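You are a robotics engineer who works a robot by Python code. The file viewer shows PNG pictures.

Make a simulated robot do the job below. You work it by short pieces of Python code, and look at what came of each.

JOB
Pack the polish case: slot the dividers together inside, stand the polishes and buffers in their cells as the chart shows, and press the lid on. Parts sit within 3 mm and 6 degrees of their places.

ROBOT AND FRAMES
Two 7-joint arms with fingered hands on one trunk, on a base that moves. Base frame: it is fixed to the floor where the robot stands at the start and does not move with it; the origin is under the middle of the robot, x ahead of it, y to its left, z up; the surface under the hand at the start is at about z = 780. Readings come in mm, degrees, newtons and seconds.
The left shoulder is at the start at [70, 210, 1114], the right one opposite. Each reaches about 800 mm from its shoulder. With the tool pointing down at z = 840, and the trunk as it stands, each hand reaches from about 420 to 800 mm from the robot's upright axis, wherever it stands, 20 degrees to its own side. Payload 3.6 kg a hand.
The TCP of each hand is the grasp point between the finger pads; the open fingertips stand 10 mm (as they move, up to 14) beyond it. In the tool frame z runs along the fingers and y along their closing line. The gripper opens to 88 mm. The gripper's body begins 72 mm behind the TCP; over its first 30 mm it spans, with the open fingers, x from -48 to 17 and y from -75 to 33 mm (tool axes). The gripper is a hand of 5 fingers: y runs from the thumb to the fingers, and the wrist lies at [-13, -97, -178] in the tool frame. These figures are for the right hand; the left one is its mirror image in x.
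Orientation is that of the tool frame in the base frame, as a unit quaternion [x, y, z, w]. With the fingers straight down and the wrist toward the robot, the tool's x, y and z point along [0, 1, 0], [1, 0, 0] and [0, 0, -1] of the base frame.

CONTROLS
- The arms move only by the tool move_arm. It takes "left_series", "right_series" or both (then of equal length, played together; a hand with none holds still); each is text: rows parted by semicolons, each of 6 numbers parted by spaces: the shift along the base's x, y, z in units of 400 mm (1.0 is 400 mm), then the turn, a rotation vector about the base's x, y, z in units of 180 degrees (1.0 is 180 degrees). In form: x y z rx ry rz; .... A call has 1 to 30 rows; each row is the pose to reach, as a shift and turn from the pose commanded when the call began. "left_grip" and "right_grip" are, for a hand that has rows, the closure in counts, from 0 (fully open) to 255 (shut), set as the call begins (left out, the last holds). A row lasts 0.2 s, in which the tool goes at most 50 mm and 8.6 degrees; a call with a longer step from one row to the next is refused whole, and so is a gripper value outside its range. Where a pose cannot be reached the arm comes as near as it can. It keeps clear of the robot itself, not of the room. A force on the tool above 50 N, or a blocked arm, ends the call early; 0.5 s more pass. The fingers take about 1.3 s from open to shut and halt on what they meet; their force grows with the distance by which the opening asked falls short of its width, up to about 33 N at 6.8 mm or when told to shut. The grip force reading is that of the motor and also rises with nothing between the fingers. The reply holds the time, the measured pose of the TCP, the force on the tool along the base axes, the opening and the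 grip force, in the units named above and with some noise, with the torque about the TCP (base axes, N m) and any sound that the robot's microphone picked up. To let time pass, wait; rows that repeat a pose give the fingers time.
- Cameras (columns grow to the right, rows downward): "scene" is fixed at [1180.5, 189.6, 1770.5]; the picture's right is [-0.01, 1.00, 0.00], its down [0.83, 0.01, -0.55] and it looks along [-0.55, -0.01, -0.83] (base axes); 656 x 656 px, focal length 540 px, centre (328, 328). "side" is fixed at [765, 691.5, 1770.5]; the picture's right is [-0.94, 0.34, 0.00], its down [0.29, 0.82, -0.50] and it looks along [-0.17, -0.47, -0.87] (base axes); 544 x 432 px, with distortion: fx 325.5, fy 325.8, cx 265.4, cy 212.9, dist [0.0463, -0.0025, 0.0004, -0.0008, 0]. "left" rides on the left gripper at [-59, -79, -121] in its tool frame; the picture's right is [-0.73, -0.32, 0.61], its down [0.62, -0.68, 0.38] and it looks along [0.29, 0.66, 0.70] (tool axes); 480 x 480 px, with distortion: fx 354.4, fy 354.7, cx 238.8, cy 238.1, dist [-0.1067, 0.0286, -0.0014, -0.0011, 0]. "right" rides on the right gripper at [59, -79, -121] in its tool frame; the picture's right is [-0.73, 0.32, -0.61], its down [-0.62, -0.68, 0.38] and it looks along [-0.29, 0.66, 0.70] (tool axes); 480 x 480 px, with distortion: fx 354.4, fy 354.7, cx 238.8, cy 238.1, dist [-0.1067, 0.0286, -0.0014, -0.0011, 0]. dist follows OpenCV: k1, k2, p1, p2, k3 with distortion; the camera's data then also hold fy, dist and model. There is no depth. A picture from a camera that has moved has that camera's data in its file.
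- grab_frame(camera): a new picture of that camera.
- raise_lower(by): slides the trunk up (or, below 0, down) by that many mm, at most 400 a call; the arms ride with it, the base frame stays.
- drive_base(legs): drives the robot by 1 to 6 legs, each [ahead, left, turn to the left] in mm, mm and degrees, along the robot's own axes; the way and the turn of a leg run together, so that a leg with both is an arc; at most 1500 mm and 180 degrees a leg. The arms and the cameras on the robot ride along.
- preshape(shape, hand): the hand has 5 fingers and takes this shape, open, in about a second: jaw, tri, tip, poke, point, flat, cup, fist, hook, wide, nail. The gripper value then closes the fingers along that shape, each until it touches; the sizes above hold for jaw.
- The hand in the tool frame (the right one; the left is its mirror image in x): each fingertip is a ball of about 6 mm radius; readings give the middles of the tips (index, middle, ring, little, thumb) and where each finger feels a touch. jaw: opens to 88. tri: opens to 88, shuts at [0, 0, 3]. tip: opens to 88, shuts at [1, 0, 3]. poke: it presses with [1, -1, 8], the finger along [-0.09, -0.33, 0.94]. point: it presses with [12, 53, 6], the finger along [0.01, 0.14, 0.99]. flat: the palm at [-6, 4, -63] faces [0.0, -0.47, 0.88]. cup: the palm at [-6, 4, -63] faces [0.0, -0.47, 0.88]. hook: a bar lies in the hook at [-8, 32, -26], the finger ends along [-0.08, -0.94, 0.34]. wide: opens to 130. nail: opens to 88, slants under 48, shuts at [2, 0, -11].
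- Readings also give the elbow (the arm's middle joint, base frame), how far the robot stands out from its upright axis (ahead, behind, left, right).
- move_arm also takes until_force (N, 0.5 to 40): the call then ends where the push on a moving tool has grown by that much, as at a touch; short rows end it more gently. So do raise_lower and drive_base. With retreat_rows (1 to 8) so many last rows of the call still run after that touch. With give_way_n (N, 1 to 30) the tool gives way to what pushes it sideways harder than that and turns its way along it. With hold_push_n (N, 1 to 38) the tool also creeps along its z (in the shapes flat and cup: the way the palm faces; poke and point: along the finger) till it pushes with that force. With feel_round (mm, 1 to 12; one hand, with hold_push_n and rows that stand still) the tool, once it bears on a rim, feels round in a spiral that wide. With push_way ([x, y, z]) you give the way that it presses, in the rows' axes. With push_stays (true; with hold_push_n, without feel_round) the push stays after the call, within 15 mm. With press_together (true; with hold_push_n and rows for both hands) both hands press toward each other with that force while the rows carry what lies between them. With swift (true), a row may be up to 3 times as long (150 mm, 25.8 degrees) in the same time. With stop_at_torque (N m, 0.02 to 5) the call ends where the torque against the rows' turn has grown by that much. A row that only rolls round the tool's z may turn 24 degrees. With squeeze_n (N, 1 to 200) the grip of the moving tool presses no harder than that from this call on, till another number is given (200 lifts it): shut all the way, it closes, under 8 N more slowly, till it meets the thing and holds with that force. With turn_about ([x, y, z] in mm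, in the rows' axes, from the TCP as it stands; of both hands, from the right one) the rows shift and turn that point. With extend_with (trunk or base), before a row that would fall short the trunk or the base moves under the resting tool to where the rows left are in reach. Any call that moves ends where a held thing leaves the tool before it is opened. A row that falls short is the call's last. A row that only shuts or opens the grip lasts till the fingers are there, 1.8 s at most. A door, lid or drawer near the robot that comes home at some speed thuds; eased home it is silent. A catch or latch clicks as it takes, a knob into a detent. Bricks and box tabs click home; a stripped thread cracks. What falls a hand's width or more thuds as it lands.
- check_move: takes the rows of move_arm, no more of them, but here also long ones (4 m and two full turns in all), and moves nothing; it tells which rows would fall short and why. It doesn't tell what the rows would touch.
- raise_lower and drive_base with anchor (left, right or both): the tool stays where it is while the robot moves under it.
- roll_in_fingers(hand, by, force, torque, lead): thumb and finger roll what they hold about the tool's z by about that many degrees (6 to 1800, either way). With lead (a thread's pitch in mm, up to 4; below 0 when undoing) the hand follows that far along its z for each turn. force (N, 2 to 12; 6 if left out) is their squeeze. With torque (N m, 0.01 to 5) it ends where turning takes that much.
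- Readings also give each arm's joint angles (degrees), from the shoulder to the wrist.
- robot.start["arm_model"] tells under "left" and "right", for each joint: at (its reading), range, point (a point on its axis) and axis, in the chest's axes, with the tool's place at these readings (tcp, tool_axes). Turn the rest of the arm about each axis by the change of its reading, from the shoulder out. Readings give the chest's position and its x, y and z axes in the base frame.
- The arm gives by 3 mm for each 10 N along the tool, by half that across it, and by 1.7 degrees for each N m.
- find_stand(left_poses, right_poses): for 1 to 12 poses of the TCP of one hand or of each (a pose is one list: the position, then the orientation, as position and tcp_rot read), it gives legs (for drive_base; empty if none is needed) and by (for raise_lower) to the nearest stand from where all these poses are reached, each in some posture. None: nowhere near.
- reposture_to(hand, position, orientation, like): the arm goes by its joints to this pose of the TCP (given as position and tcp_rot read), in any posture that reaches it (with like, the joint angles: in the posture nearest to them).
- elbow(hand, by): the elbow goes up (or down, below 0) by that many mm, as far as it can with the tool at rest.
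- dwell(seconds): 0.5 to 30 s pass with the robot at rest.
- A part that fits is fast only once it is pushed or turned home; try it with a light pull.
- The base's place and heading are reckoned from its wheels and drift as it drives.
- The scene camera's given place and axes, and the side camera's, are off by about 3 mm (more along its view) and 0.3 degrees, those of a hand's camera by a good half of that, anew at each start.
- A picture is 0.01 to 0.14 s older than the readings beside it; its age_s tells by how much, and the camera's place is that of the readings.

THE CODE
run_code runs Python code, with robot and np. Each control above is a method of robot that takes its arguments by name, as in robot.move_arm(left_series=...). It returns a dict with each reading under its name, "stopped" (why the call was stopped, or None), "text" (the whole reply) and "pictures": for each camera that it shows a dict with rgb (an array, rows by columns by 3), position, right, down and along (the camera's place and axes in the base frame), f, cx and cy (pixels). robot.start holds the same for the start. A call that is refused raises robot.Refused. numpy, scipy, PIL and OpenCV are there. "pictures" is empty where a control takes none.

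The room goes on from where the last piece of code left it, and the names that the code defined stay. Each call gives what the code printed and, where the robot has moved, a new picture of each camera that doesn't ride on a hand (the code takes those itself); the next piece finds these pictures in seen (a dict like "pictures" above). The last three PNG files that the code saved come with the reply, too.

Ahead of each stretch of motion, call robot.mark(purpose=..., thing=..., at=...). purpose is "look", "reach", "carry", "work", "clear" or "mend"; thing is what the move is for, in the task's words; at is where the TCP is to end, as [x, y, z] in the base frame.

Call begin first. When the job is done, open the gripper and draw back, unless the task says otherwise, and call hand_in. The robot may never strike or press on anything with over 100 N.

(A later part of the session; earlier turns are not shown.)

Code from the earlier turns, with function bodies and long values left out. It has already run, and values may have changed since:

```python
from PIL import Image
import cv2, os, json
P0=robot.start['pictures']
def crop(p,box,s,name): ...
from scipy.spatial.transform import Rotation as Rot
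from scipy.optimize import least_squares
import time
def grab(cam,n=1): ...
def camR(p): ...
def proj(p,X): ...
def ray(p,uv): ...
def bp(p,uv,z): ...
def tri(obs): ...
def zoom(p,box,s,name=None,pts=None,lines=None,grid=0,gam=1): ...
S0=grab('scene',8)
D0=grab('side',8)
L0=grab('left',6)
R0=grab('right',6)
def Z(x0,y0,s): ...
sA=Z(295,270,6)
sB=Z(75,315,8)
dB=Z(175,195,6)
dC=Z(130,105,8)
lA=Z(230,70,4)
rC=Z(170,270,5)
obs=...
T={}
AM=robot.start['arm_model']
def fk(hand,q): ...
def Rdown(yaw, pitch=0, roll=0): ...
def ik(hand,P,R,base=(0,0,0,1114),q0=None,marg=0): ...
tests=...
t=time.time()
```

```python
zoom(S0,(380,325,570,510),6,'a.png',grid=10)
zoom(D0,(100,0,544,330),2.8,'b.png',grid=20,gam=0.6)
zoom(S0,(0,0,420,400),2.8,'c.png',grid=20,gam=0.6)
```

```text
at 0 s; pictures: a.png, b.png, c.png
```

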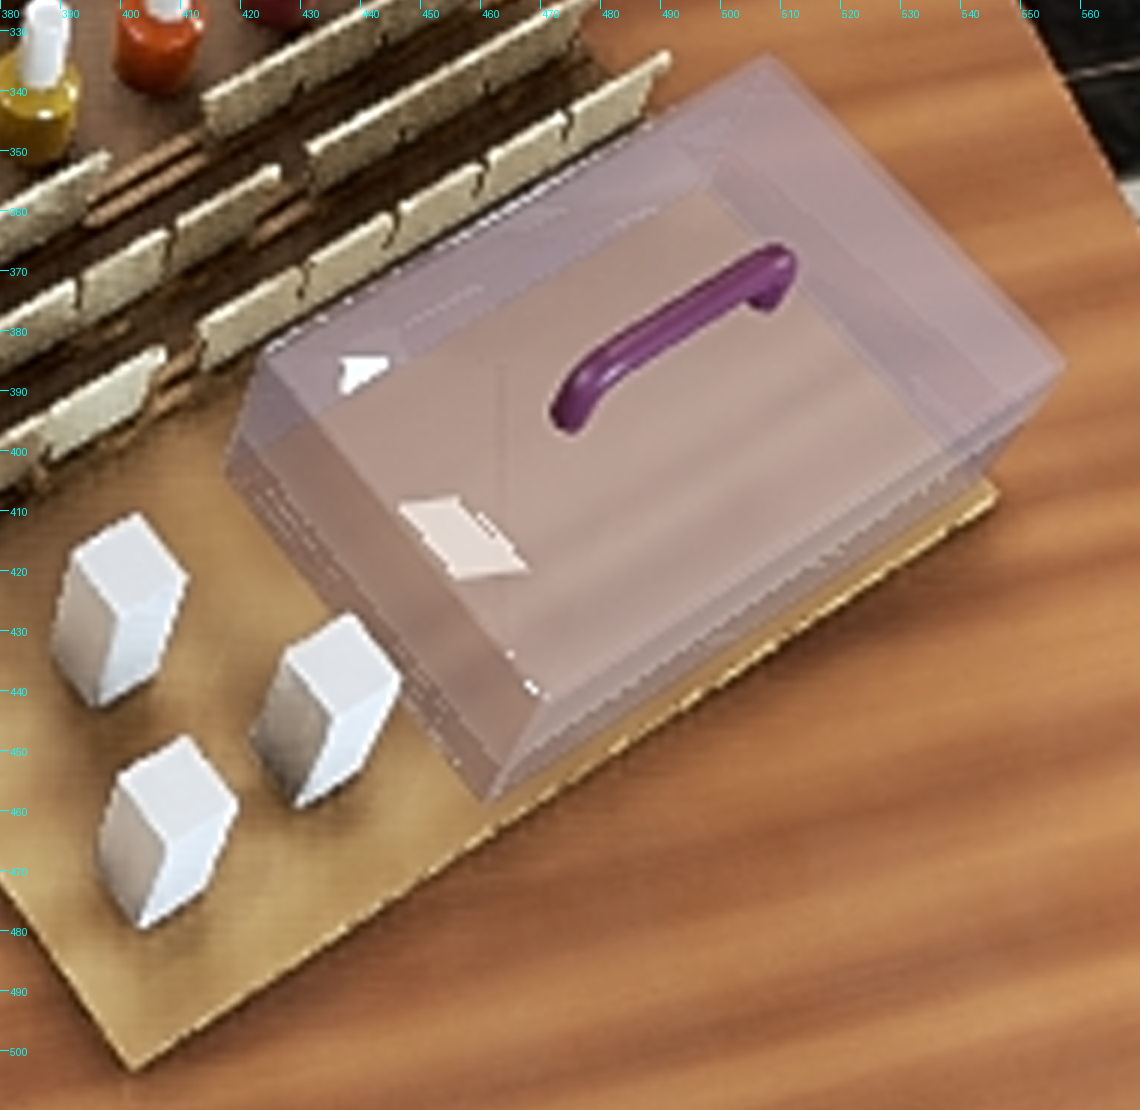

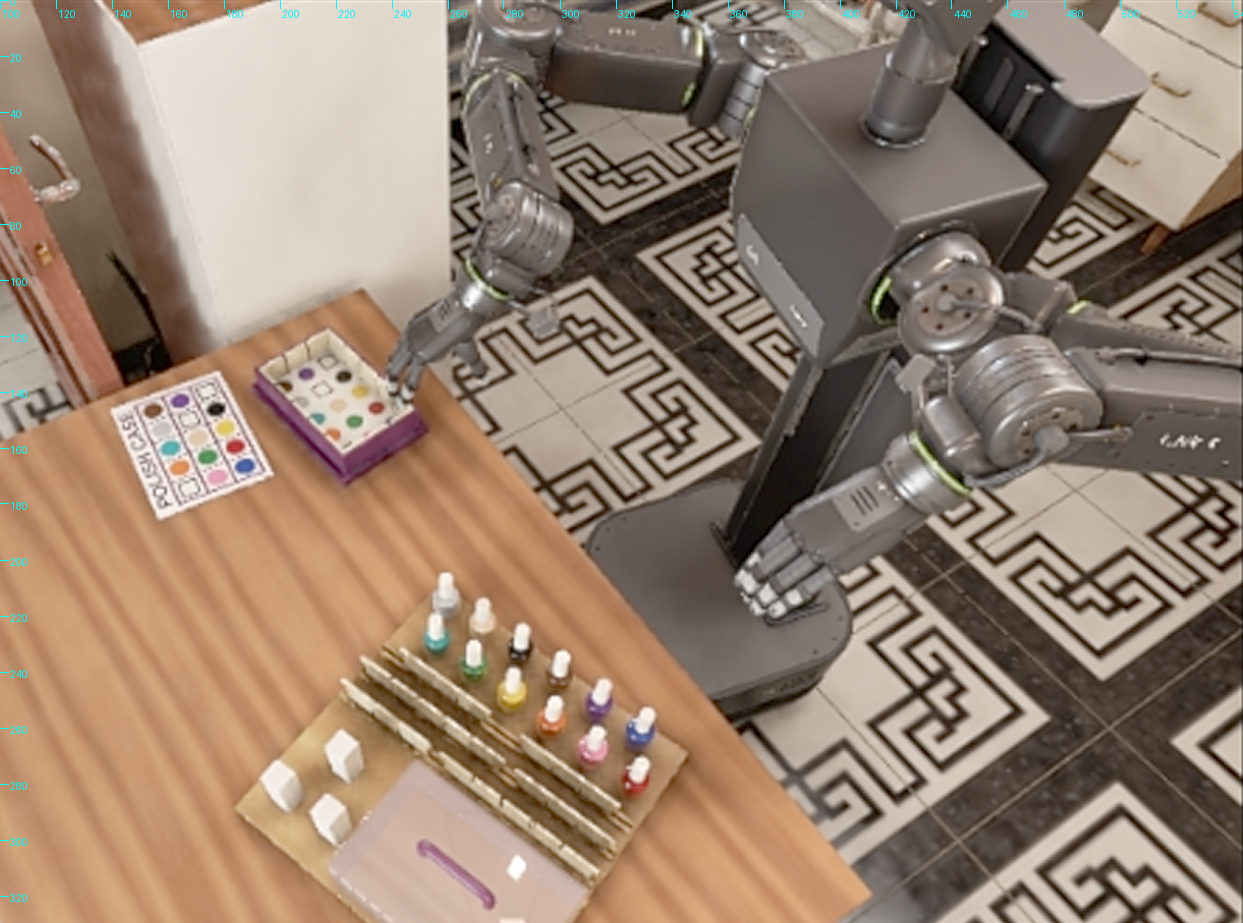

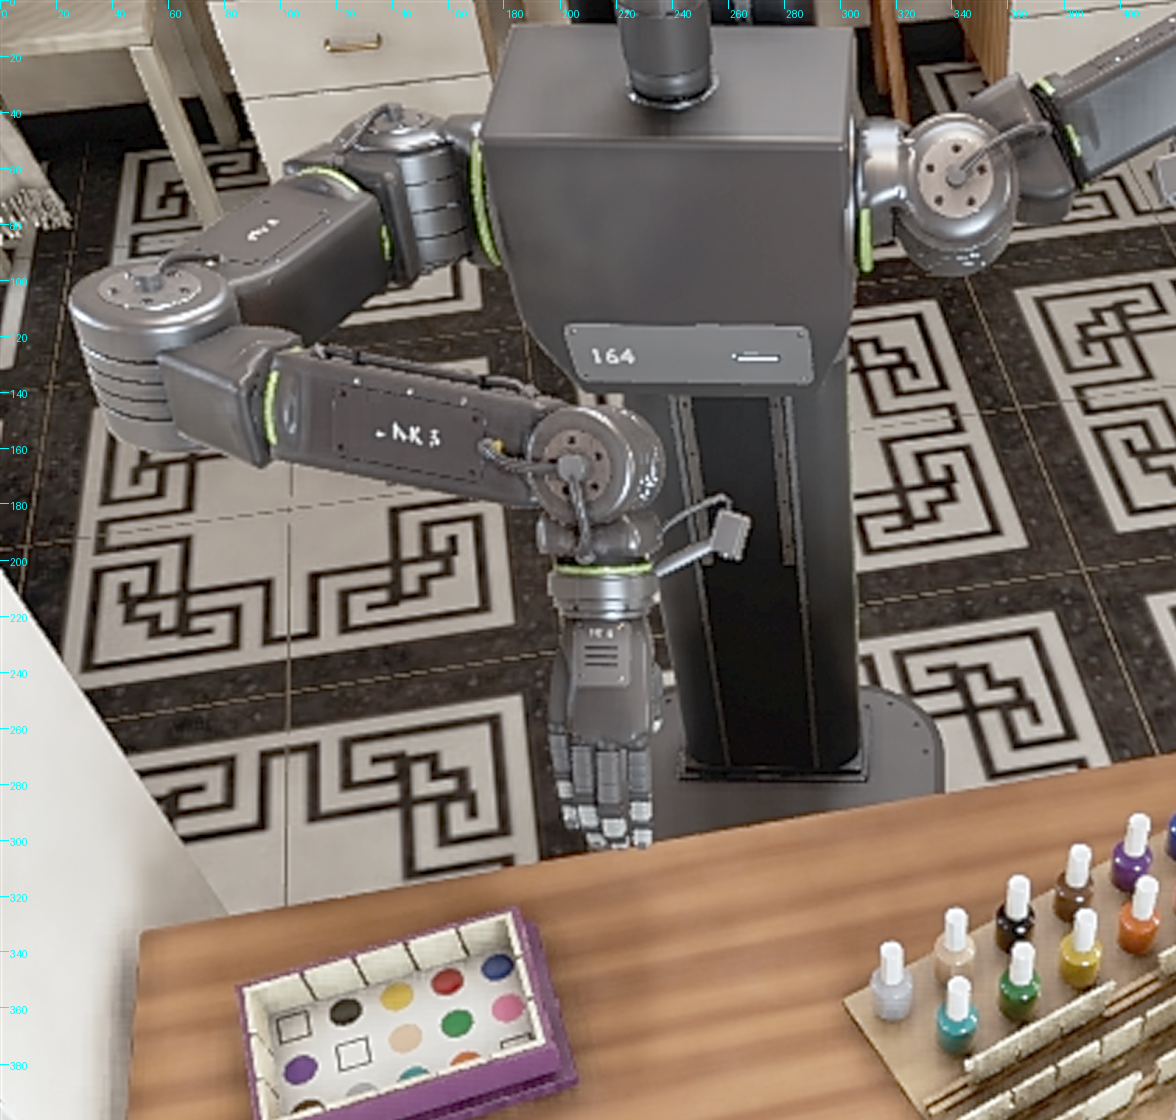

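```python
sC=Z(380,325,6); dD=Z(100,0,2.8)
obs2={
'B1':[(S0,sC(129,563)),(D0,dB(282,424)),(L0,lA(240,181))],
'B2':[(S0,sC(177,788)),(D0,dB(146,491)),(L0,lA(155,124))],
'B3':[(S0,sC(341,663)),(D0,dB(251,562)),(L0,lA(101,247))],
'lidA':[(S0,sC(265,352)),(D0,dB(443,456))],
'lidB':[(S0,sC(770,56)),(D0,dB(812,740))],
'lidC':[(S0,sC(1067,367)),(D0,dB(620,1018))],
'lidD':[(S0,sC(549,700)),(D0,dB(254,688))],
'h1':[(S0,sC(590,372)),(D0,dB(460,645))],
'h2':[(S0,sC(777,262)),(D0,dB(594,749))],
'bd3':[(S0,sC(134,1070)),(D0,dB(53,560))],
'bd4':[(S0,sC(997,490)),(D0,dB(612,1044))],
'tab1':[(S0,(50,333)),(D0,dD(362,289))],
'tab2':[(S0,(512,255)),(D0,dD(873,897))],
}
for k,o in obs2.items():
    X,e=tri(o);T[k]=X;print(k,X,*e)
print('cabinet',bp(D0,dD(140,42),1200),bp(D0,dD(449,0),1200),bp(D0,dD(452,380),0))
print('base',bp(D0,[dD(588,545),dD(720,700),dD(850,630),dD(700,482)],200))
def best_ik(hand,P,R,base,marg=4):
    seeds={'right':[[86,30,-106,96,51,-49,61],[90,91,-111,88,106,-34,-25],[60,40,-60,80,40,-70,60]],'left':[[64,37,-65,69,35,-73,66],[65,0,-67,49,65,-57,-18]]}[hand]
    out=None
    for s in seeds:
        o=ik(hand,P,R,base,np.array(s,float),marg)
        if out is None or o[1]<out[1]: out=o
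        if out[1]<0.5:break
    return out
tests=[('L2',(619,442,820),32.6),('S4',(716,290,820),32.6),('S2',(550,420,820),32.6),('red',(482,448,850),32.6),('redU',(482,448,950),32.6),('blue',(453,400,850),32.6),('blueU',(453,400,950),32.6),('silver',(600,167,850),32.6),('B2',T['B2'],32.6),('B3',T['B3'],32.6),('lid',(705,493,890),32.6),('lidU',(705,493,980),32.6),
('caseL',(636,-197,820),21),('caseS1',(656,-250,820),111),('caseS1',(656,-250,820),-69),('caseS4',(616,-143,820),111),('caseS4',(616,-143,820),-69),('caseS4U',(616,-143,880),-69),('cfar',(700,-255,850),21),('cfarU',(700,-255,950),21)]
for base in [(130,250,10,1114),(150,230,15,1114),(130,200,20,1114),(150,280,0,1114),(150,250,10,1170)]:
    print(base,[(n,y,round(best_ik('right',P,Rdown(y),base)[1])) for n,P,y in tests])
```

```text
B1 [771.4 322.4 859.7] [ 1.4 -1. ] [-0.8  0.3] [ 1.7 -0.5]
B2 [842.4 332.3 860.3] [ 1.8 -1.1] [-1.  0.] [ 1.7 -0.1]
B3 [803.4 383.9 860.3] [ 1.6 -1. ] [-0.7  0.2] [ 1.8 -0.6]
lidA [700.9 366.4 861.9] [-0.4 -0.6] [-0.2  0.4]
lidB [584.3 547.7 855.8] [-0.3 -0.4] [-0.2  0.3]
lidC [704.2 622.3 857.1] [0.9 0.8] [ 0.4 -0.8]
lidD [815.8 441.  860. ] [-0.2 -0.2] [-0.1  0.2]
h1 [721.7 461.  887.3] [0.1 0.2] [ 0.1 -0.1]
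h2 [681.7 524.2 887.3] [-0.3 -0.3] [-0.2  0.3]
bd3 [901.2 321.2 777.4] [-0.6 -0.7] [-0.3  0.4]
bd4 [707.2 625.9 775.8] [0.3 0.3] [ 0.1 -0.3]
tab1 [ 531.2 -435.4  762.9] [0.1 0.2] [ 0.  -0.1]
tab2 [281.5 637.5 754.1] [-0.6 -0.7] [-0.3  0.7]
cabinet [ 750.1 -384.5 1200. ] [ 408.1 -354.4 1200. ] [ 231.1 -889.     0. ]
base [[ 177.7 -190.   200. ]
 [  85.   208.4  200. ]
 [-219.2  160.5  200. ]
 [-111.3 -256.9  200. ]]
(130, 250, 10, 1114) [('L2', 32.6, 0), ('S4', 32.6, 0), ('S2', 32.6, 0), ('red', 32.6, 0), ('redU', 32.6, 0), ('blue', 32.6, 0), ('blueU', 32.6, 0), ('silver', 32.6, 0), ('B2', 32.6, 0), ('B3', 32.6, 0), ('lid', 32.6, 0), ('lidU', 32.6, 0), ('caseL', 21, 0), ('caseS1', 111, 61), ('caseS1', -69, 0), ('caseS4', 111, 4), ('caseS4', -69, 22), ('caseS4U', -69, 0), ('cfar', 21, 0), ('cfarU', 21, 0)]
(150, 230, 15, 1114) [('L2', 32.6, 0), ('S4', 32.6, 0), ('S2', 32.6, 0), ('red', 32.6, 0), ('redU', 32.6, 0), ('blue', 32.6, 0), ('blueU', 32.6, 0), ('silver', 32.6, 0), ('B2', 32.6, 0), ('B3', 32.6, 0), ('lid', 32.6, 0), ('lidU', 32.6, 0), ('caseL', 21, 0), ('caseS1', 111, 35), ('caseS1', -69, 0), ('caseS4', 111, 0), ('caseS4', -69, 0), ('caseS4U', -69, 0), ('cfar', 21, 0), ('cfarU', 21, 0)]
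(130, 200, 20, 1114) [('L2', 32.6, 0), ('S4', 32.6, 0), ('S2', 32.6, 0), ('red', 32.6, 0), ('redU', 32.6, 0), ('blue', 32.6, 0), ('blueU', 32.6, 0), ('silver', 32.6, 0), ('B2', 32.6, 0), ('B3', 32.6, 0), ('lid', 32.6, 0), ('lidU', 32.6, 0), ('caseL', 21, 0), ('caseS1', 111, 28), ('caseS1', -69, 0), ('caseS4', 111, 0), ('caseS4', -69, 0), ('caseS4U', -69, 0), ('cfar', 21, 0), ('cfarU', 21, 0)]
(150, 280, 0, 1114) [('L2', 32.6, 0), ('S4', 32.6, 0), ('S2', 32.6, 0), ('red', 32.6, 0), ('redU', 32.6, 0), ('blue', 32.6, 0), ('blueU', 32.6, 0), ('silver', 32.6, 0), ('B2', 32.6, 0), ('B3', 32.6, 0), ('lid', 32.6, 0), ('lidU', 32.6, 0), ('caseL', 21, 0), ('caseS1', 111, 71), ('caseS1', -69, 0), ('caseS4', 111, 10), ('caseS4', -69, 0), ('caseS4U', -69, 20), ('cfar', 21, 0), ('cfarU', 21, 0)]
(150, 250, 10, 1170) [('L2', 32.6, 0), ('S4', 32.6, 0), ('S2', 32.6, 0), ('red', 32.6, 0), ('redU', 32.6, 0), ('blue', 32.6, 0), ('blueU', 32.6, 0), ('silver', 32.6, 0), ('B2', 32.6, 0), ('B3', 32.6, 0), ('lid', 32.6, 0), ('lidU', 32.6, 0), ('caseL', 21, 0), ('caseS1', 111, 44), ('caseS1', -69, 0), ('caseS4', 111, 0), ('caseS4', -69, 0), ('caseS4U', -69, 0), ('cfar', 21, 0), ('cfarU', 21, 0)]
at 0 s; pictures: none, as the robot has not moved
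```

```python
tests=[('L2',(619,442,820),32.6),('S4',(716,290,820),32.6),('S2',(550,420,820),32.6),('red',(482,448,850),32.6),('redU',(482,448,950),32.6),('blue',(453,400,850),32.6),('blueU',(453,400,950),32.6),('silver',(600,167,850),32.6),('B2',T['B2']-[0,0,10],32.6),('lid',(702,493,885),32.6),('lidU',(702,493,980),32.6),
('caseL',(636,-197,820),21),('caseS1',(656,-250,820),-69),('caseS1U',(656,-250,900),-69),('caseS4',(616,-143,820),-69),('caseS4U',(616,-143,900),-69),('cfar',(700,-255,850),21),('cfarU',(700,-255,950),21)]
def margin(P,R,base):
    m=-1
    for mg in (0,5,10,15,20):
        if best_ik('right',P,R,base,mg)[1]<1: m=mg
        else: break
    return m
t=time.time()
for base in [(130,200,20,1114),(150,230,20,1114),(150,230,25,1114),(160,200,25,1114),(150,230,20,1160),(150,230,20,1070)]:
    print(base,[(n,margin(P,Rdown(y),base)) for n,P,y in tests])
print(time.time()-t)
print('green unit',bp(S0,[(612,240),(656,170),(656,320)],600),bp(S0,[(612,240)],0))
```

```text
(130, 200, 20, 1114) [('L2', 20), ('S4', 20), ('S2', 20), ('red', 15), ('redU', 20), ('blue', 15), ('blueU', 20), ('silver', 5), ('B2', 20), ('lid', 20), ('lidU', 20), ('caseL', 20), ('caseS1', 20), ('caseS1U', 20), ('caseS4', 20), ('caseS4U', 15), ('cfar', 20), ('cfarU', 20)]
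(150, 230, 20, 1114) [('L2', 20), ('S4', 20), ('S2', 20), ('red', 15), ('redU', 20), ('blue', 15), ('blueU', 10), ('silver', 0), ('B2', 20), ('lid', 20), ('lidU', 20), ('caseL', 20), ('caseS1', 20), ('caseS1U', 20), ('caseS4', 15), ('caseS4U', 10), ('cfar', 20), ('cfarU', 20)]
(150, 230, 25, 1114) [('L2', 20), ('S4', 20), ('S2', 15), ('red', 15), ('redU', 20), ('blue', 10), ('blueU', 5), ('silver', 0), ('B2', 20), ('lid', 20), ('lidU', 20), ('caseL', 20), ('caseS1', 20), ('caseS1U', 20), ('caseS4', 15), ('caseS4U', 10), ('cfar', 20), ('cfarU', 20)]
(160, 200, 25, 1114) [('L2', 20), ('S4', 20), ('S2', 15), ('red', 15), ('redU', 20), ('blue', 15), ('blueU', 10), ('silver', 0), ('B2', 20), ('lid', 20), ('lidU', 20), ('caseL', 20), ('caseS1', 20), ('caseS1U', 20), ('caseS4', 10), ('caseS4U', 5), ('cfar', 20), ('cfarU', 20)]
(150, 230, 20, 1160) [('L2', 20), ('S4', 20), ('S2', 15), ('red', 15), ('redU', 15), ('blue', 10), ('blueU', 10), ('silver', 5), ('B2', 20), ('lid', 20), ('lidU', 20), ('caseL', 20), ('caseS1', 20), ('caseS1U', 20), ('caseS4', 15), ('caseS4U', 15), ('cfar', 20), ('cfarU', 20)]
(150, 230, 20, 1070) [('L2', 20), ('S4', 20), ('S2', 20), ('red', 15), ('redU', 20), ('blue', 10), ('blueU', 10), ('silver', 0), ('B2', 20), ('lid', 20), ('lidU', 20), ('caseL', 20), ('caseS1', 20), ('caseS1U', 20), ('caseS4', 15), ('caseS4U', 10), ('cfar', 20), ('cfarU', 20)]
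28.44389796257019
green unit [[  87.4 1008.9  600. ]
 [-219.4 1237.   600. ]
 [ 370.3 1044.8  600. ]] [-473.  1428.9    0. ]
at 0 s; pictures: none, as the robot has not moved
```

```python
robot.mark(purpose="reach",thing="long divider",at=[634,370,991])
st=robot.drive_base(legs=[[144.7,175.3,18]])
print(st['text'])
R1=grab('right',6)
zoom(R1,(0,0,480,480),2.4,'a.png',grid=20)
```

```text
clock: 2.4
left_position: [329.9, 683.7, 1115.9]
left_tcp_rot: [0.589, 0.808, -0.002, 0.0]
left_ft_force: [0.7, -0.1, 0.6]
left_torque: [0.0, 0.02, 0.01]
left_gripper_width: 87.6
left_grasp_force: 0.1
left_shape: jaw
left_fingertips: [[-5.0, 48.9, 1.8], [9.0, 50.1, 2.7], [22.8, 50.4, -0.2], [36.7, 48.0, -16.0], [-0.2, -50.2, 1.3]]
left_joint angles: [46.4, 119.3, -23.3, 123.1, 109.4, -64.9, 20.2]
left_elbow: [-51.7, 642.8, 1227.2]
right_position: [628.8, 361.5, 990.8]
right_tcp_rot: [0.588, 0.809, -0.001, 0.0]
right_ft_force: [1.0, -0.2, -0.4]
right_torque: [0.0, -0.04, 0.01]
right_gripper_width: 87.7
right_grasp_force: 0.1
right_shape: jaw
right_fingertips: [[4.9, 48.6, 2.1], [-9.2, 49.5, 2.3], [-23.2, 50.1, -0.1], [-35.4, 48.0, -16.5], [-0.5, -49.8, 1.4]]
right_joint angles: [102.6, 19.7, -95.1, 98.8, 64.9, -80.9, 82.1]
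right_elbow: [539.2, 21.8, 1178.0]
trunk travel left (down, up): [-650.0, 290.0]
robot x, y, heading: [110.7, 185.5, 17.8]
stands out: [612.0, 267.0, 558.0, 344.0]
chest position: [110.6, 187.8, 1115.0]
chest axes: [[0.9516, 0.3073, -0.0017], [-0.3073, 0.9516, -0.0008], [0.0014, 0.0013, 1.0]]
at 2 s; pictures: scene, side, a.png
```

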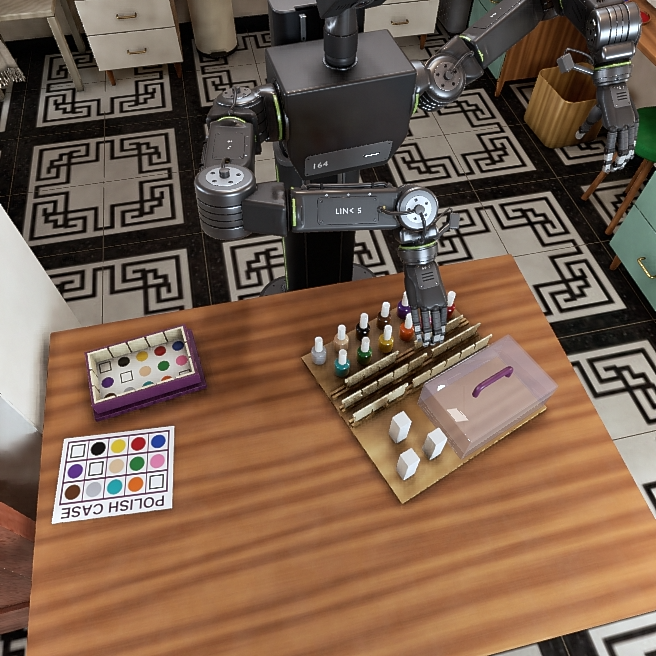

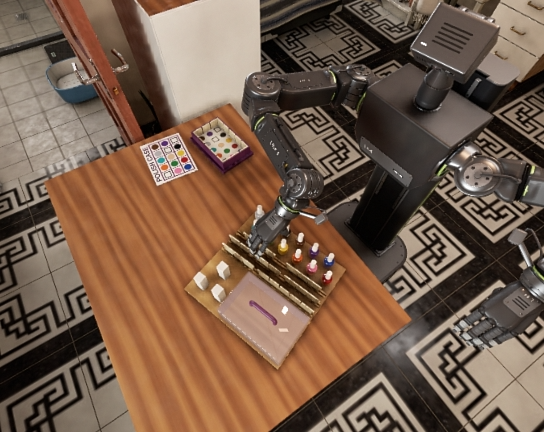

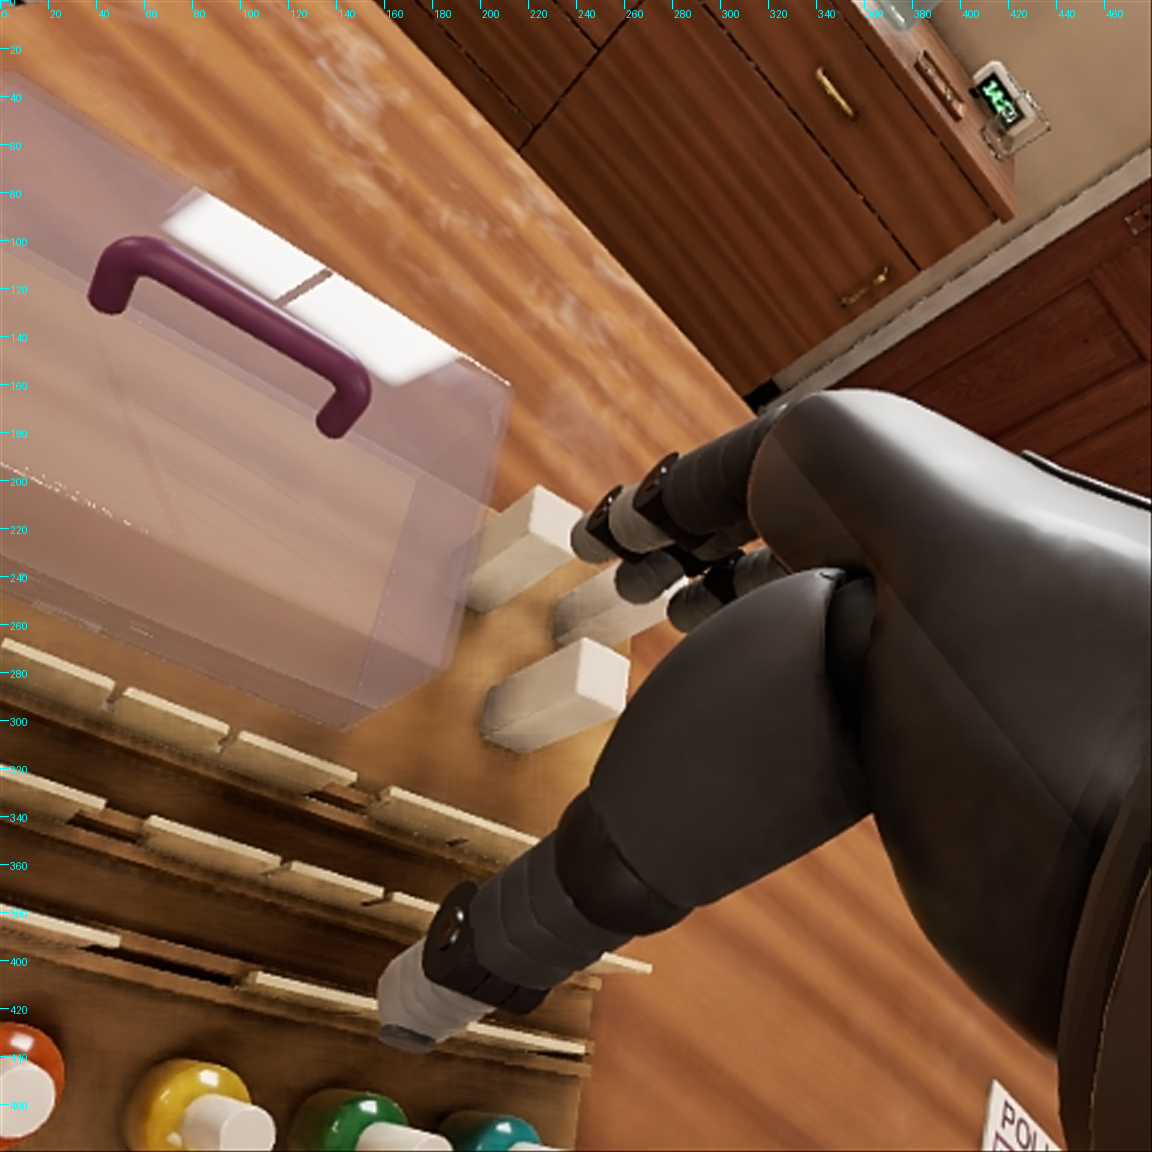

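```python
print(seen['scene']['position'],seen['side']['position'])
zoom(R1,(0,255,170,425),7,'a.png',grid=10,gam=.8)
S1_=grab('scene',6);D1=grab('side',6)
a=zoom(S1_,(385,180,475,355),5,gam=.6);b=zoom(D1,(235,160,345,270),7.9,gam=.6)
im=Image.new('RGB',(a.width+b.width,a.height));im.paste(a,(0,0));im.paste(b,(a.width,0));im.save('b.png')
zoom(R1,(140,310,290,460),7,'c.png',grid=10,gam=.8)
```

```text
[1180.5  189.6 1770.5] [ 765.   691.5 1770.5]
at 2 s; pictures: a.png, b.png, c.png
```

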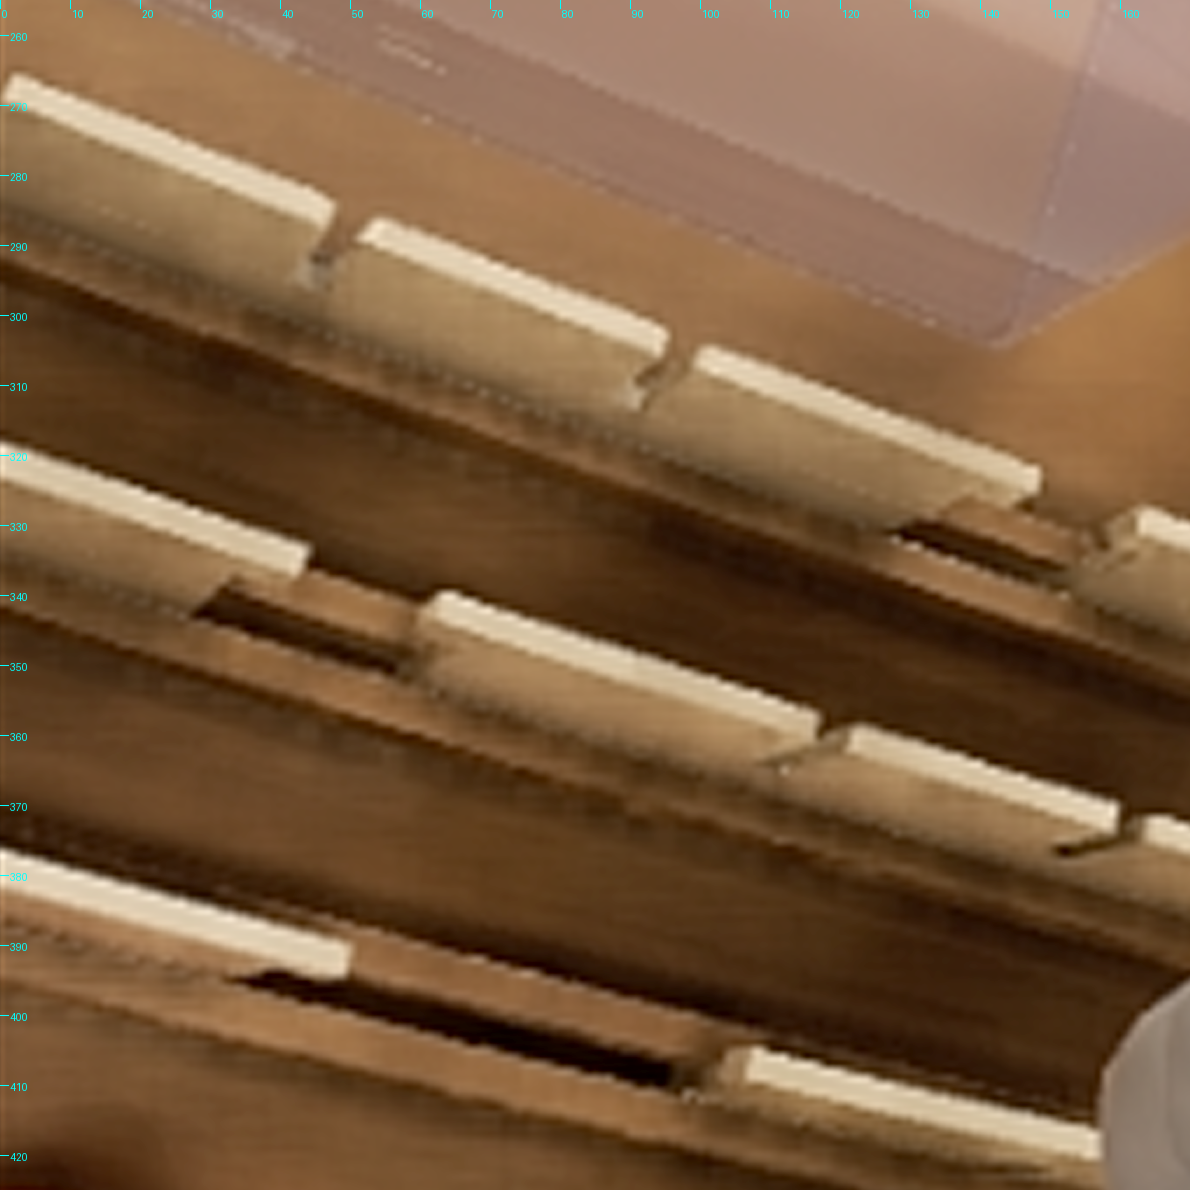

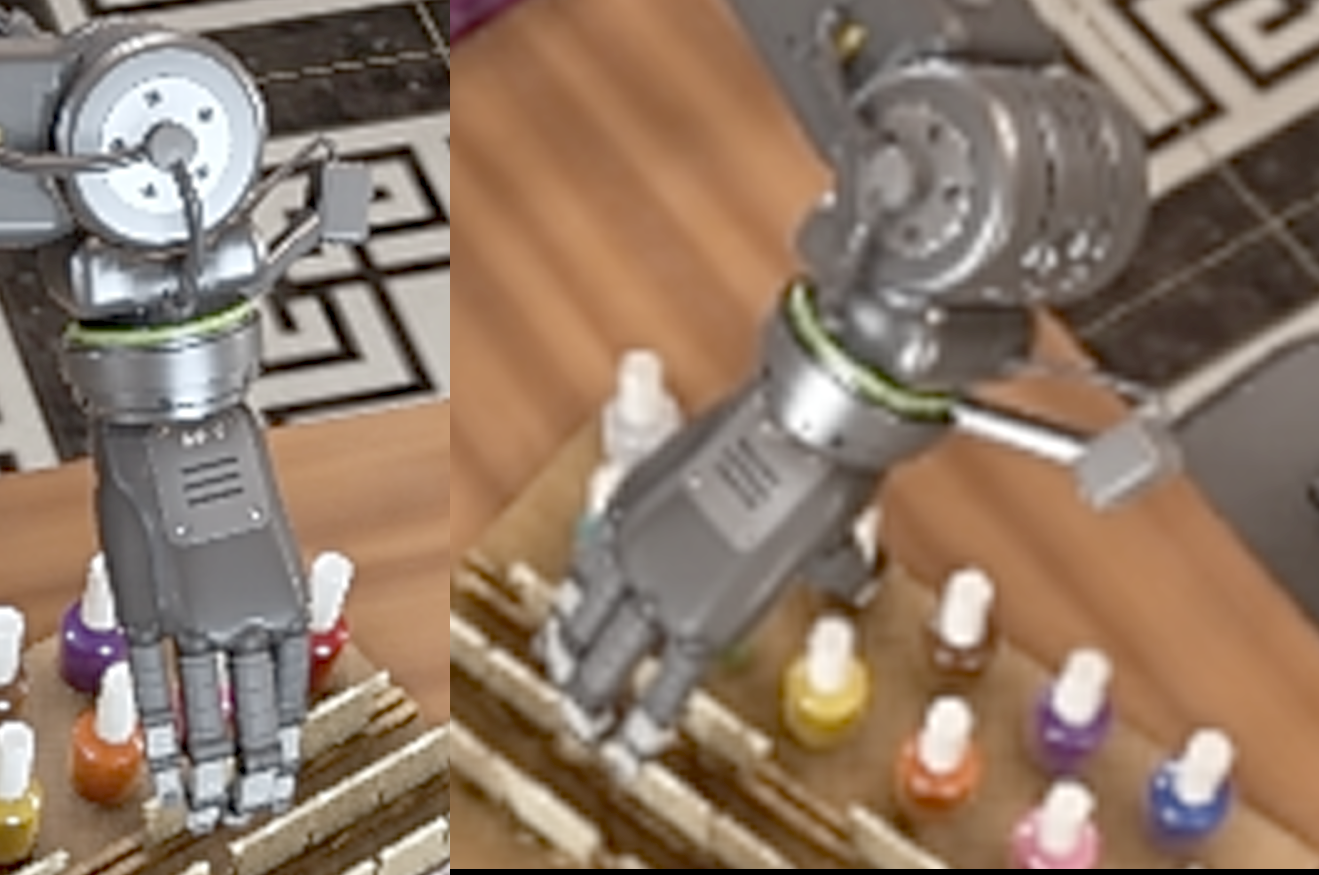

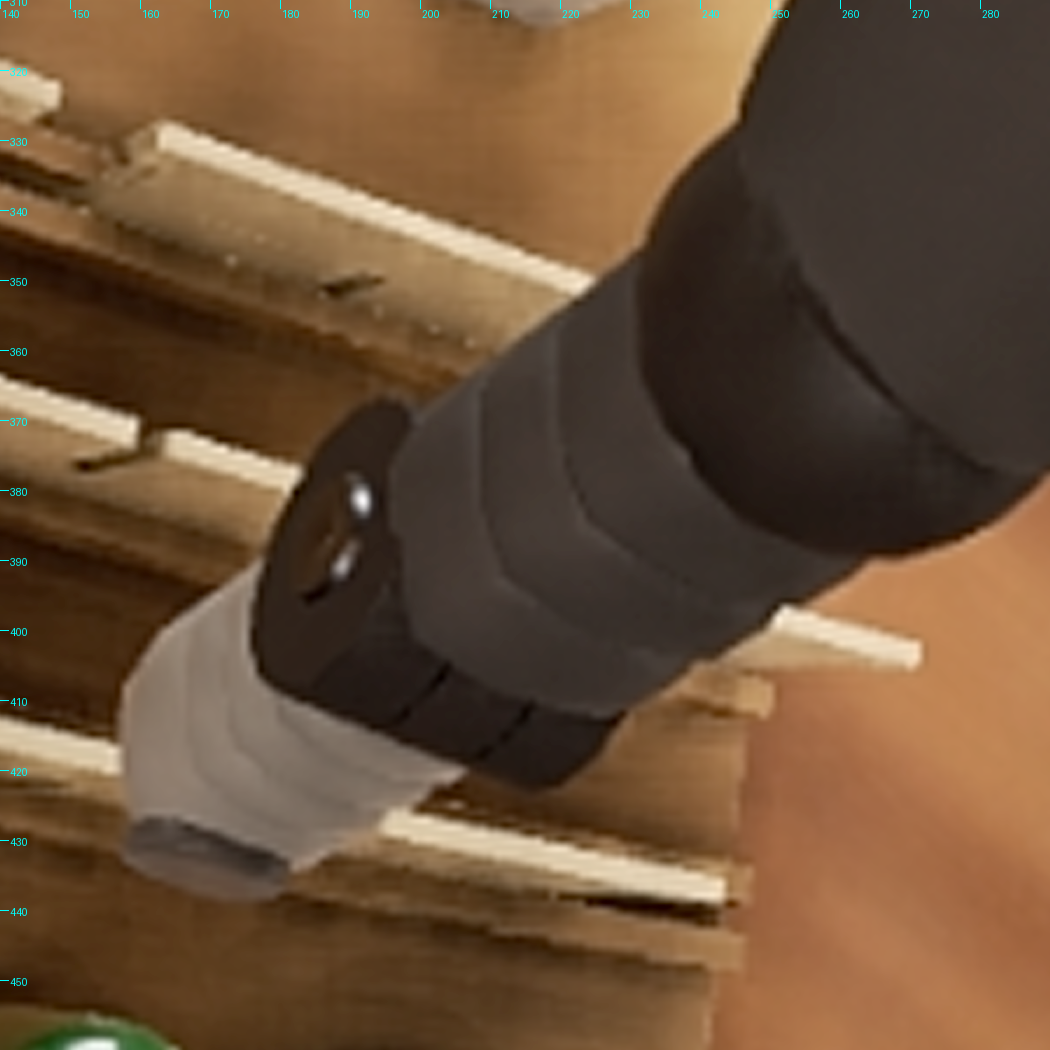

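```python
np.set_printoptions(precision=3,suppress=True,linewidth=160)
for i in range(4):
    g=robot.grab_frame(camera='right'); p=g['pictures']['right']; print(p['position'],p['right'],p['along'],g['taken'])
print(g['text'])
def mount(s,p):
    R=Rot.from_quat(s['right_tcp_rot']).as_matrix()
    return R.T@(p['position']-s['right_position']), camR(p)@R
print(mount(robot.start,P0['right'])); print(mount(st,R1))
print({k:type(v) for k,v in st['pictures'].items()}, st['right_tcp_rot'], st['right_position'])
st=robot.preshape(shape='tri',hand='right')
print(st['right_fingertips'],st['right_gripper_width'],st['right_position'])
R1b=grab('right',6)
zoom(R1b,(0,0,480,480),2,'a.png',grid=20)
```

```text
[ 535.7  392.5 1111. ] [ 0.53  -0.592  0.607] [ 0.713 -0.076 -0.697] 
[ 535.7  392.5 1111. ] [ 0.53  -0.592  0.607] [ 0.713 -0.076 -0.697] 
[ 535.7  392.5 1111. ] [ 0.53  -0.592  0.607] [ 0.713 -0.076 -0.697] 
[ 535.7  392.5 1111. ] [ 0.53  -0.592  0.607] [ 0.713 -0.076 -0.697] 
taken
(array([  58.53,  -79.77, -119.97]), array([[-0.726,  0.322, -0.607],
       [-0.623, -0.681,  0.384],
       [-0.29 ,  0.658,  0.695]]))
(array([  58.082,  -79.18 , -120.14 ]), array([[-0.727,  0.321, -0.607],
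       [-0.621, -0.683,  0.384],
       [-0.292,  0.656,  0.696]]))
{} [0.588, 0.809, -0.001, 0.0] [628.8, 361.5, 990.8]
[[7.9, 48.7, 2.0], [-6.9, 50.7, 2.7], [-20.8, -5.7, -44.0], [-31.0, -8.0, -45.4], [-0.5, -49.8, 1.4]] 86.5 [628.5, 362.1, 989.3]
at 3 s; pictures: scene, side, a.png
```

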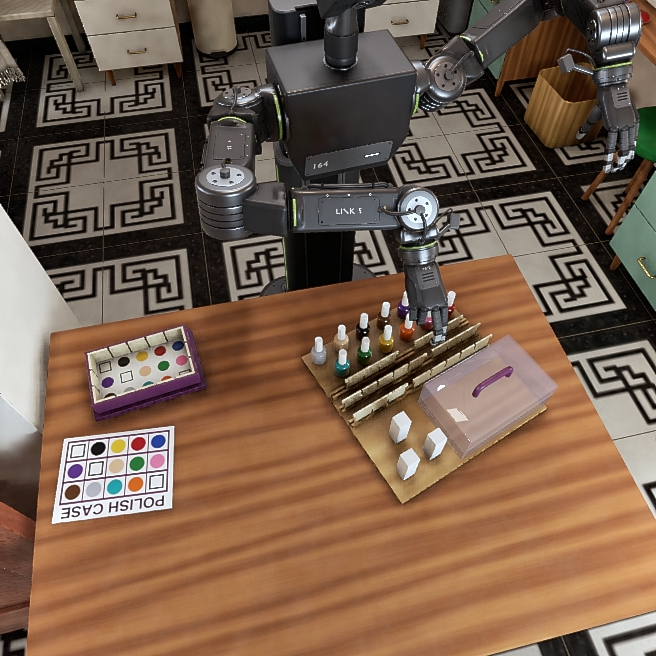

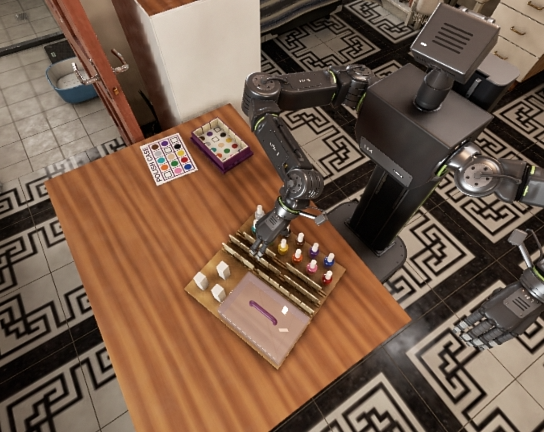

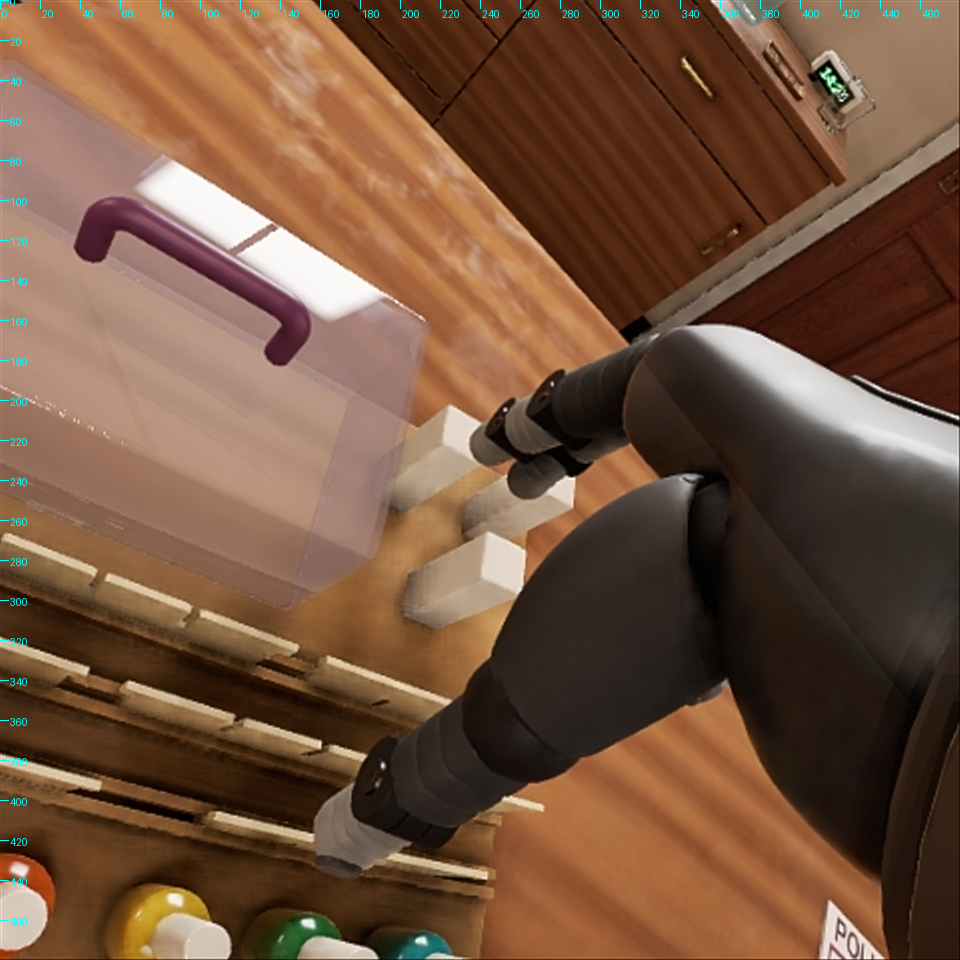

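```python
print(R1['position'],R1b['position'],np.degrees(Rot.from_matrix(camR(R1b).T@camR(R1)).as_rotvec()))
print(mount(st,R1b)[0], st['right_joint angles'], st['chest position'])
def gray(p): return cv2.cvtColor(p['rgb'],cv2.COLOR_RGB2GRAY)
pts=np.array([[47,285],[95,303],[148,323],[44,333],[63,340],[107,405],[140,175],[45,122],[242,266],[380,38]],'f4').reshape(-1,1,2)
q,_,_=cv2.calcOpticalFlowPyrLK(gray(R1),gray(R1b),pts,None,winSize=(21,21),maxLevel=1)
print((q-pts).reshape(-1,2))
X=bp(R1,pts.reshape(-1,2)[:6],829); print(proj(R1b,X)-pts.reshape(-1,2)[:6])
r7=Z(0,255,7); r7c=Z(140,310,7)
for k,uv in {'L2a':r7(1040,478),'S3a':r7(308,559),'L1b':r7(436,603),'S2a':r7(350,960),'S1b':r7(750,1062),'S4b':r7c(160,134),'L1a':r7c(920,654),'S1a':r7c(724,890)}.items():
    print(k,bp(R1,uv,829),T[k])
```

```text
[ 535.7  392.5 1111. ] [ 535.5  392.5 1112.1] [-0.141 -0.061  0.145]
[  57.477  -79.274 -122.74 ] [102.6, 19.7, -95.1, 98.8, 64.9, -80.9, 82.2] [111.6, 189.3, 1114.1]
[[0.569 0.42 ]
 [0.445 0.313]
 [0.442 0.318]
 [0.562 0.473]
 [0.596 0.531]
 [0.456 0.621]
 [0.552 0.219]
 [0.481 0.057]
 [0.569 0.328]
 [0.433 0.059]]
[[-0.679 -0.074]
 [-0.866  0.024]
 [-1.059  0.136]
 [-0.852 -0.218]
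 [-0.928 -0.178]
 [-1.287 -0.219]]
L2a [674.149 357.048 829.   ] [674.216 356.479 829.953]
S3a [604.222 400.766 829.   ] [603.994 400.132 828.742]
L1b [611.343 389.254 829.   ] [611.418 387.763 828.804]
S2a [583.948 366.423 829.   ] [584.271 365.491 828.324]
S1b [606.592 330.851 829.   ] [606.356 329.439 828.001]
S4b [681.249 344.937 829.   ] [682.18  343.409 828.589]
L1a [722.206 215.411 829.   ] [721.62  215.145 830.786]
S1a [676.166 221.794 829.   ] [675.318 221.58  831.104]
at 3 s; pictures: none, as the robot has not moved
```

```python
from scipy.spatial.transform import Slerp
np.set_printoptions(precision=2,suppress=True,linewidth=170)
MP=np.array([58.5,-79.2,-120.7]); MR=(mount(robot.start,P0['right'])[1]+mount(st,R1b)[1]+camR(R1)@Rot.from_quat([0.588,0.809,-0.001,0]).as_matrix())/3
u_,s_,vt_=np.linalg.svd(MR); MR=u_@vt_
CMD={'p':np.array([628.7,361.8,990.5]),'R':Rdown(17.9)}
LOG=[]
def ypr(R):
    Rw=R@np.array([[0,1,0],[1,0,0],[0,0,-1]]).T
    yaw=np.degrees(np.arctan2(R[1,1],R[0,1]))
    e=Rot.from_matrix(Rdown(yaw).T@R).as_rotvec()
    return np.array([yaw,-np.degrees(e[0]),np.degrees(e[1])])
def plan(wps,vmax=45,wmax=7.5,acc=15,blend=25,vend=None):
    # wps: list of (pos,R); smooth rows from the commanded pose
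    P=[CMD['p']]+[np.array(w[0],float) for w in wps]; Rs=[CMD['R']]+[w[1] for w in wps]
    rv=[Rot.from_matrix(r@CMD['R'].T).as_rotvec() for r in Rs]
    k=vmax/np.radians(wmax)
    Q=np.c_[np.array(P),np.array(rv)*k]
    pts=[Q[0]]
    for i in range(1,len(Q)-1):
        a,b=Q[i-1]-Q[i],Q[i+1]-Q[i]; la,lb=np.linalg.norm(a),np.linalg.norm(b)
        bl=wps[i-1][2] if len(wps[i-1])>2 else blend
        r=min(bl,la*.5,lb*.5); A=Q[i]+a/max(la,1e-9)*r;B=Q[i]+b/max(lb,1e-9)*r
        for t in np.linspace(0,1,9): pts.append((1-t)**2*A+2*t*(1-t)*Q[i]+t*t*B)
    pts.append(Q[-1]); pts=np.array(pts); d=np.diff(pts,axis=0)
    ds=np.maximum(np.linalg.norm(d[:,:3],axis=1),np.linalg.norm(d[:,3:],axis=1))+1e-9
    s=np.r_[0,np.cumsum(ds)]; L=s[-1]
    for n in range(1,200):
        v=np.minimum(vmax,np.minimum(acc*(np.arange(n)+.7),acc*(n-np.arange(n)-.3)))
        if v.sum()>=L: break
    ss=np.cumsum(v)/v.sum()*L
    rows=np.array([np.interp(ss,s,pts[:,j]) for j in range(6)]).T
    return [(r[:3],Rot.from_rotvec(r[3:]/k).as_matrix()@CMD['R']) for r in rows]
def series(rows):
    return '; '.join(' '.join('%.6f'%v for v in np.r_[(p-CMD['p'])/400,Rot.from_matrix(R@CMD['R'].T).as_rotvec()/np.pi]) for p,R in rows)
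def show(s):
    R=Rot.from_quat(s['right_tcp_rot']).as_matrix()
    print('t',s['clock'],'stop',s['stopped'],'| pos',s['right_position'],'cmd',CMD['p'],'ypr',ypr(R),'cmd',ypr(CMD['R']),'\n   F',s['right_ft_force'],'M',s['right_torque'],'w',s['right_gripper_width'],'gf',s['right_grasp_force'],'q',s['right_joint angles'])
    ex={k:v for k,v in s.items() if k not in robot.start and not k.startswith('left')}
    if ex: print('   ',ex)
def run(rows,grip=None,**kw):
    global st
    a=dict(right_series=series(rows),**kw)
    if grip is not None: a['right_grip']=int(grip)
    st=robot.move_arm(**a)
    if st['stopped'] is None and not any(k in kw for k in('hold_push_n','give_way_n')):
        CMD['p'],CMD['R']=rows[-1]
    else:
        CMD['p']=np.array(st['right_position'],float); CMD['R']=Rot.from_quat(st['right_tcp_rot']).as_matrix()
    LOG.append((CMD['p'].copy(),CMD['R'].copy(),{k:v for k,v in st.items() if k!='pictures'}))
    show(st); return st
def go(wps,grip=None,pk={},**kw): return run(plan(wps,**pk),grip,**kw)
def look(n=5):
    p=grab('right',n); p['cmd']=(CMD['p'].copy(),CMD['R'].copy()); p['st']={k:v for k,v in st.items() if k!='pictures'}; return p
rows=plan([((666.8,302.3,880),Rdown(32.5))])
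print(len(rows),robot.check_move(right_series=series(rows))['text'])
robot.mark(purpose="reach",thing="long divider",at=[666.8,302.3,820])
run(rows,grip=205)
print(st['text'])
R2=look()
zoom(R2,(0,0,480,480),2.4,'a.png',grid=20)
S2_=grab('scene',4);D2=grab('side',4)
a=zoom(S2_,(330,250,440,410),5,gam=.6);b=zoom(D2,(215,180,325,290),7.2,gam=.6)
im=Image.new('RGB',(a.width+b.width,a.height));im.paste(a,(0,0));im.paste(b,(a.width,0));im.save('b.png')
```

```text
6 every row is in reach
right fingertips at the last pose, as now bent (base frame): [[704.0, 333.0, 879.0], [712.0, 322.0, 878.0], [672.0, 280.0, 925.0], [676.0, 270.0, 928.0], [624.0, 274.0, 880.0]]
t 5.8 stop None | pos [664.7, 302.0, 879.8] cmd [666.8 302.3 880. ] ypr [32.26 -0.3  -0.17] cmd [32.5 -0.   0. ] 
   F [0.4, 0.8, -0.9] M [-0.02, 0.02, -0.01] w 16.3 gf 0.0 q [96.7, 32.4, -108.1, 102.4, 56.8, -56.8, 69.6]
    {"right joints allow a turn about the tool's z of": [100.0, -110.0]}
clock: 5.8
left_position: [329.3, 685.1, 1116.1]
left_tcp_rot: [0.589, 0.808, -0.002, 0.0]
left_ft_force: [-0.5, 0.2, 0.5]
left_torque: [-0.01, 0.03, 0.0]
left_gripper_width: 87.6
left_grasp_force: 0.0
left_shape: jaw
left_fingertips: [[-5.0, 48.9, 1.8], [9.0, 50.1, 2.7], [22.8, 50.4, -0.2], [36.7, 48.0, -16.0], [-0.2, -50.2, 1.3]]
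left_joint angles: [46.3, 119.2, -23.0, 122.7, 109.6, -65.2, 20.1]
left_elbow: [-51.4, 643.4, 1226.2]
right_position: [664.7, 302.0, 879.8]
right_tcp_rot: [0.483, 0.876, -0.003, 0.0]
right_ft_force: [0.4, 0.8, -0.9]
right_torque: [-0.02, 0.02, -0.01]
right_gripper_width: 16.3
right_grasp_force: 0.0
right_shape: tri
right_fingertips: [[7.0, 14.1, 4.3], [-7.2, 15.3, 2.9], [-21.8, -6.5, -45.7], [-30.1, -7.6, -51.8], [0.2, -15.4, 3.5]]
right_joint angles: [96.7, 32.4, -108.1, 102.4, 56.8, -56.8, 69.6]
right_elbow: [542.5, -46.0, 1135.3]
right joints allow a turn about the tool's z of: [100.0, -110.0]
trunk travel left (down, up): [-650.0, 290.0]
robot x, y, heading: [110.7, 185.4, 17.8]
stands out: [613.0, 267.0, 558.0, 420.0]
chest position: [112.0, 189.7, 1111.3]
chest axes: [[0.9516, 0.3073, -0.002], [-0.3073, 0.9516, -0.001], [0.0016, 0.0016, 1.0]]
at 6 s; pictures: scene, side, a.png, b.png
```

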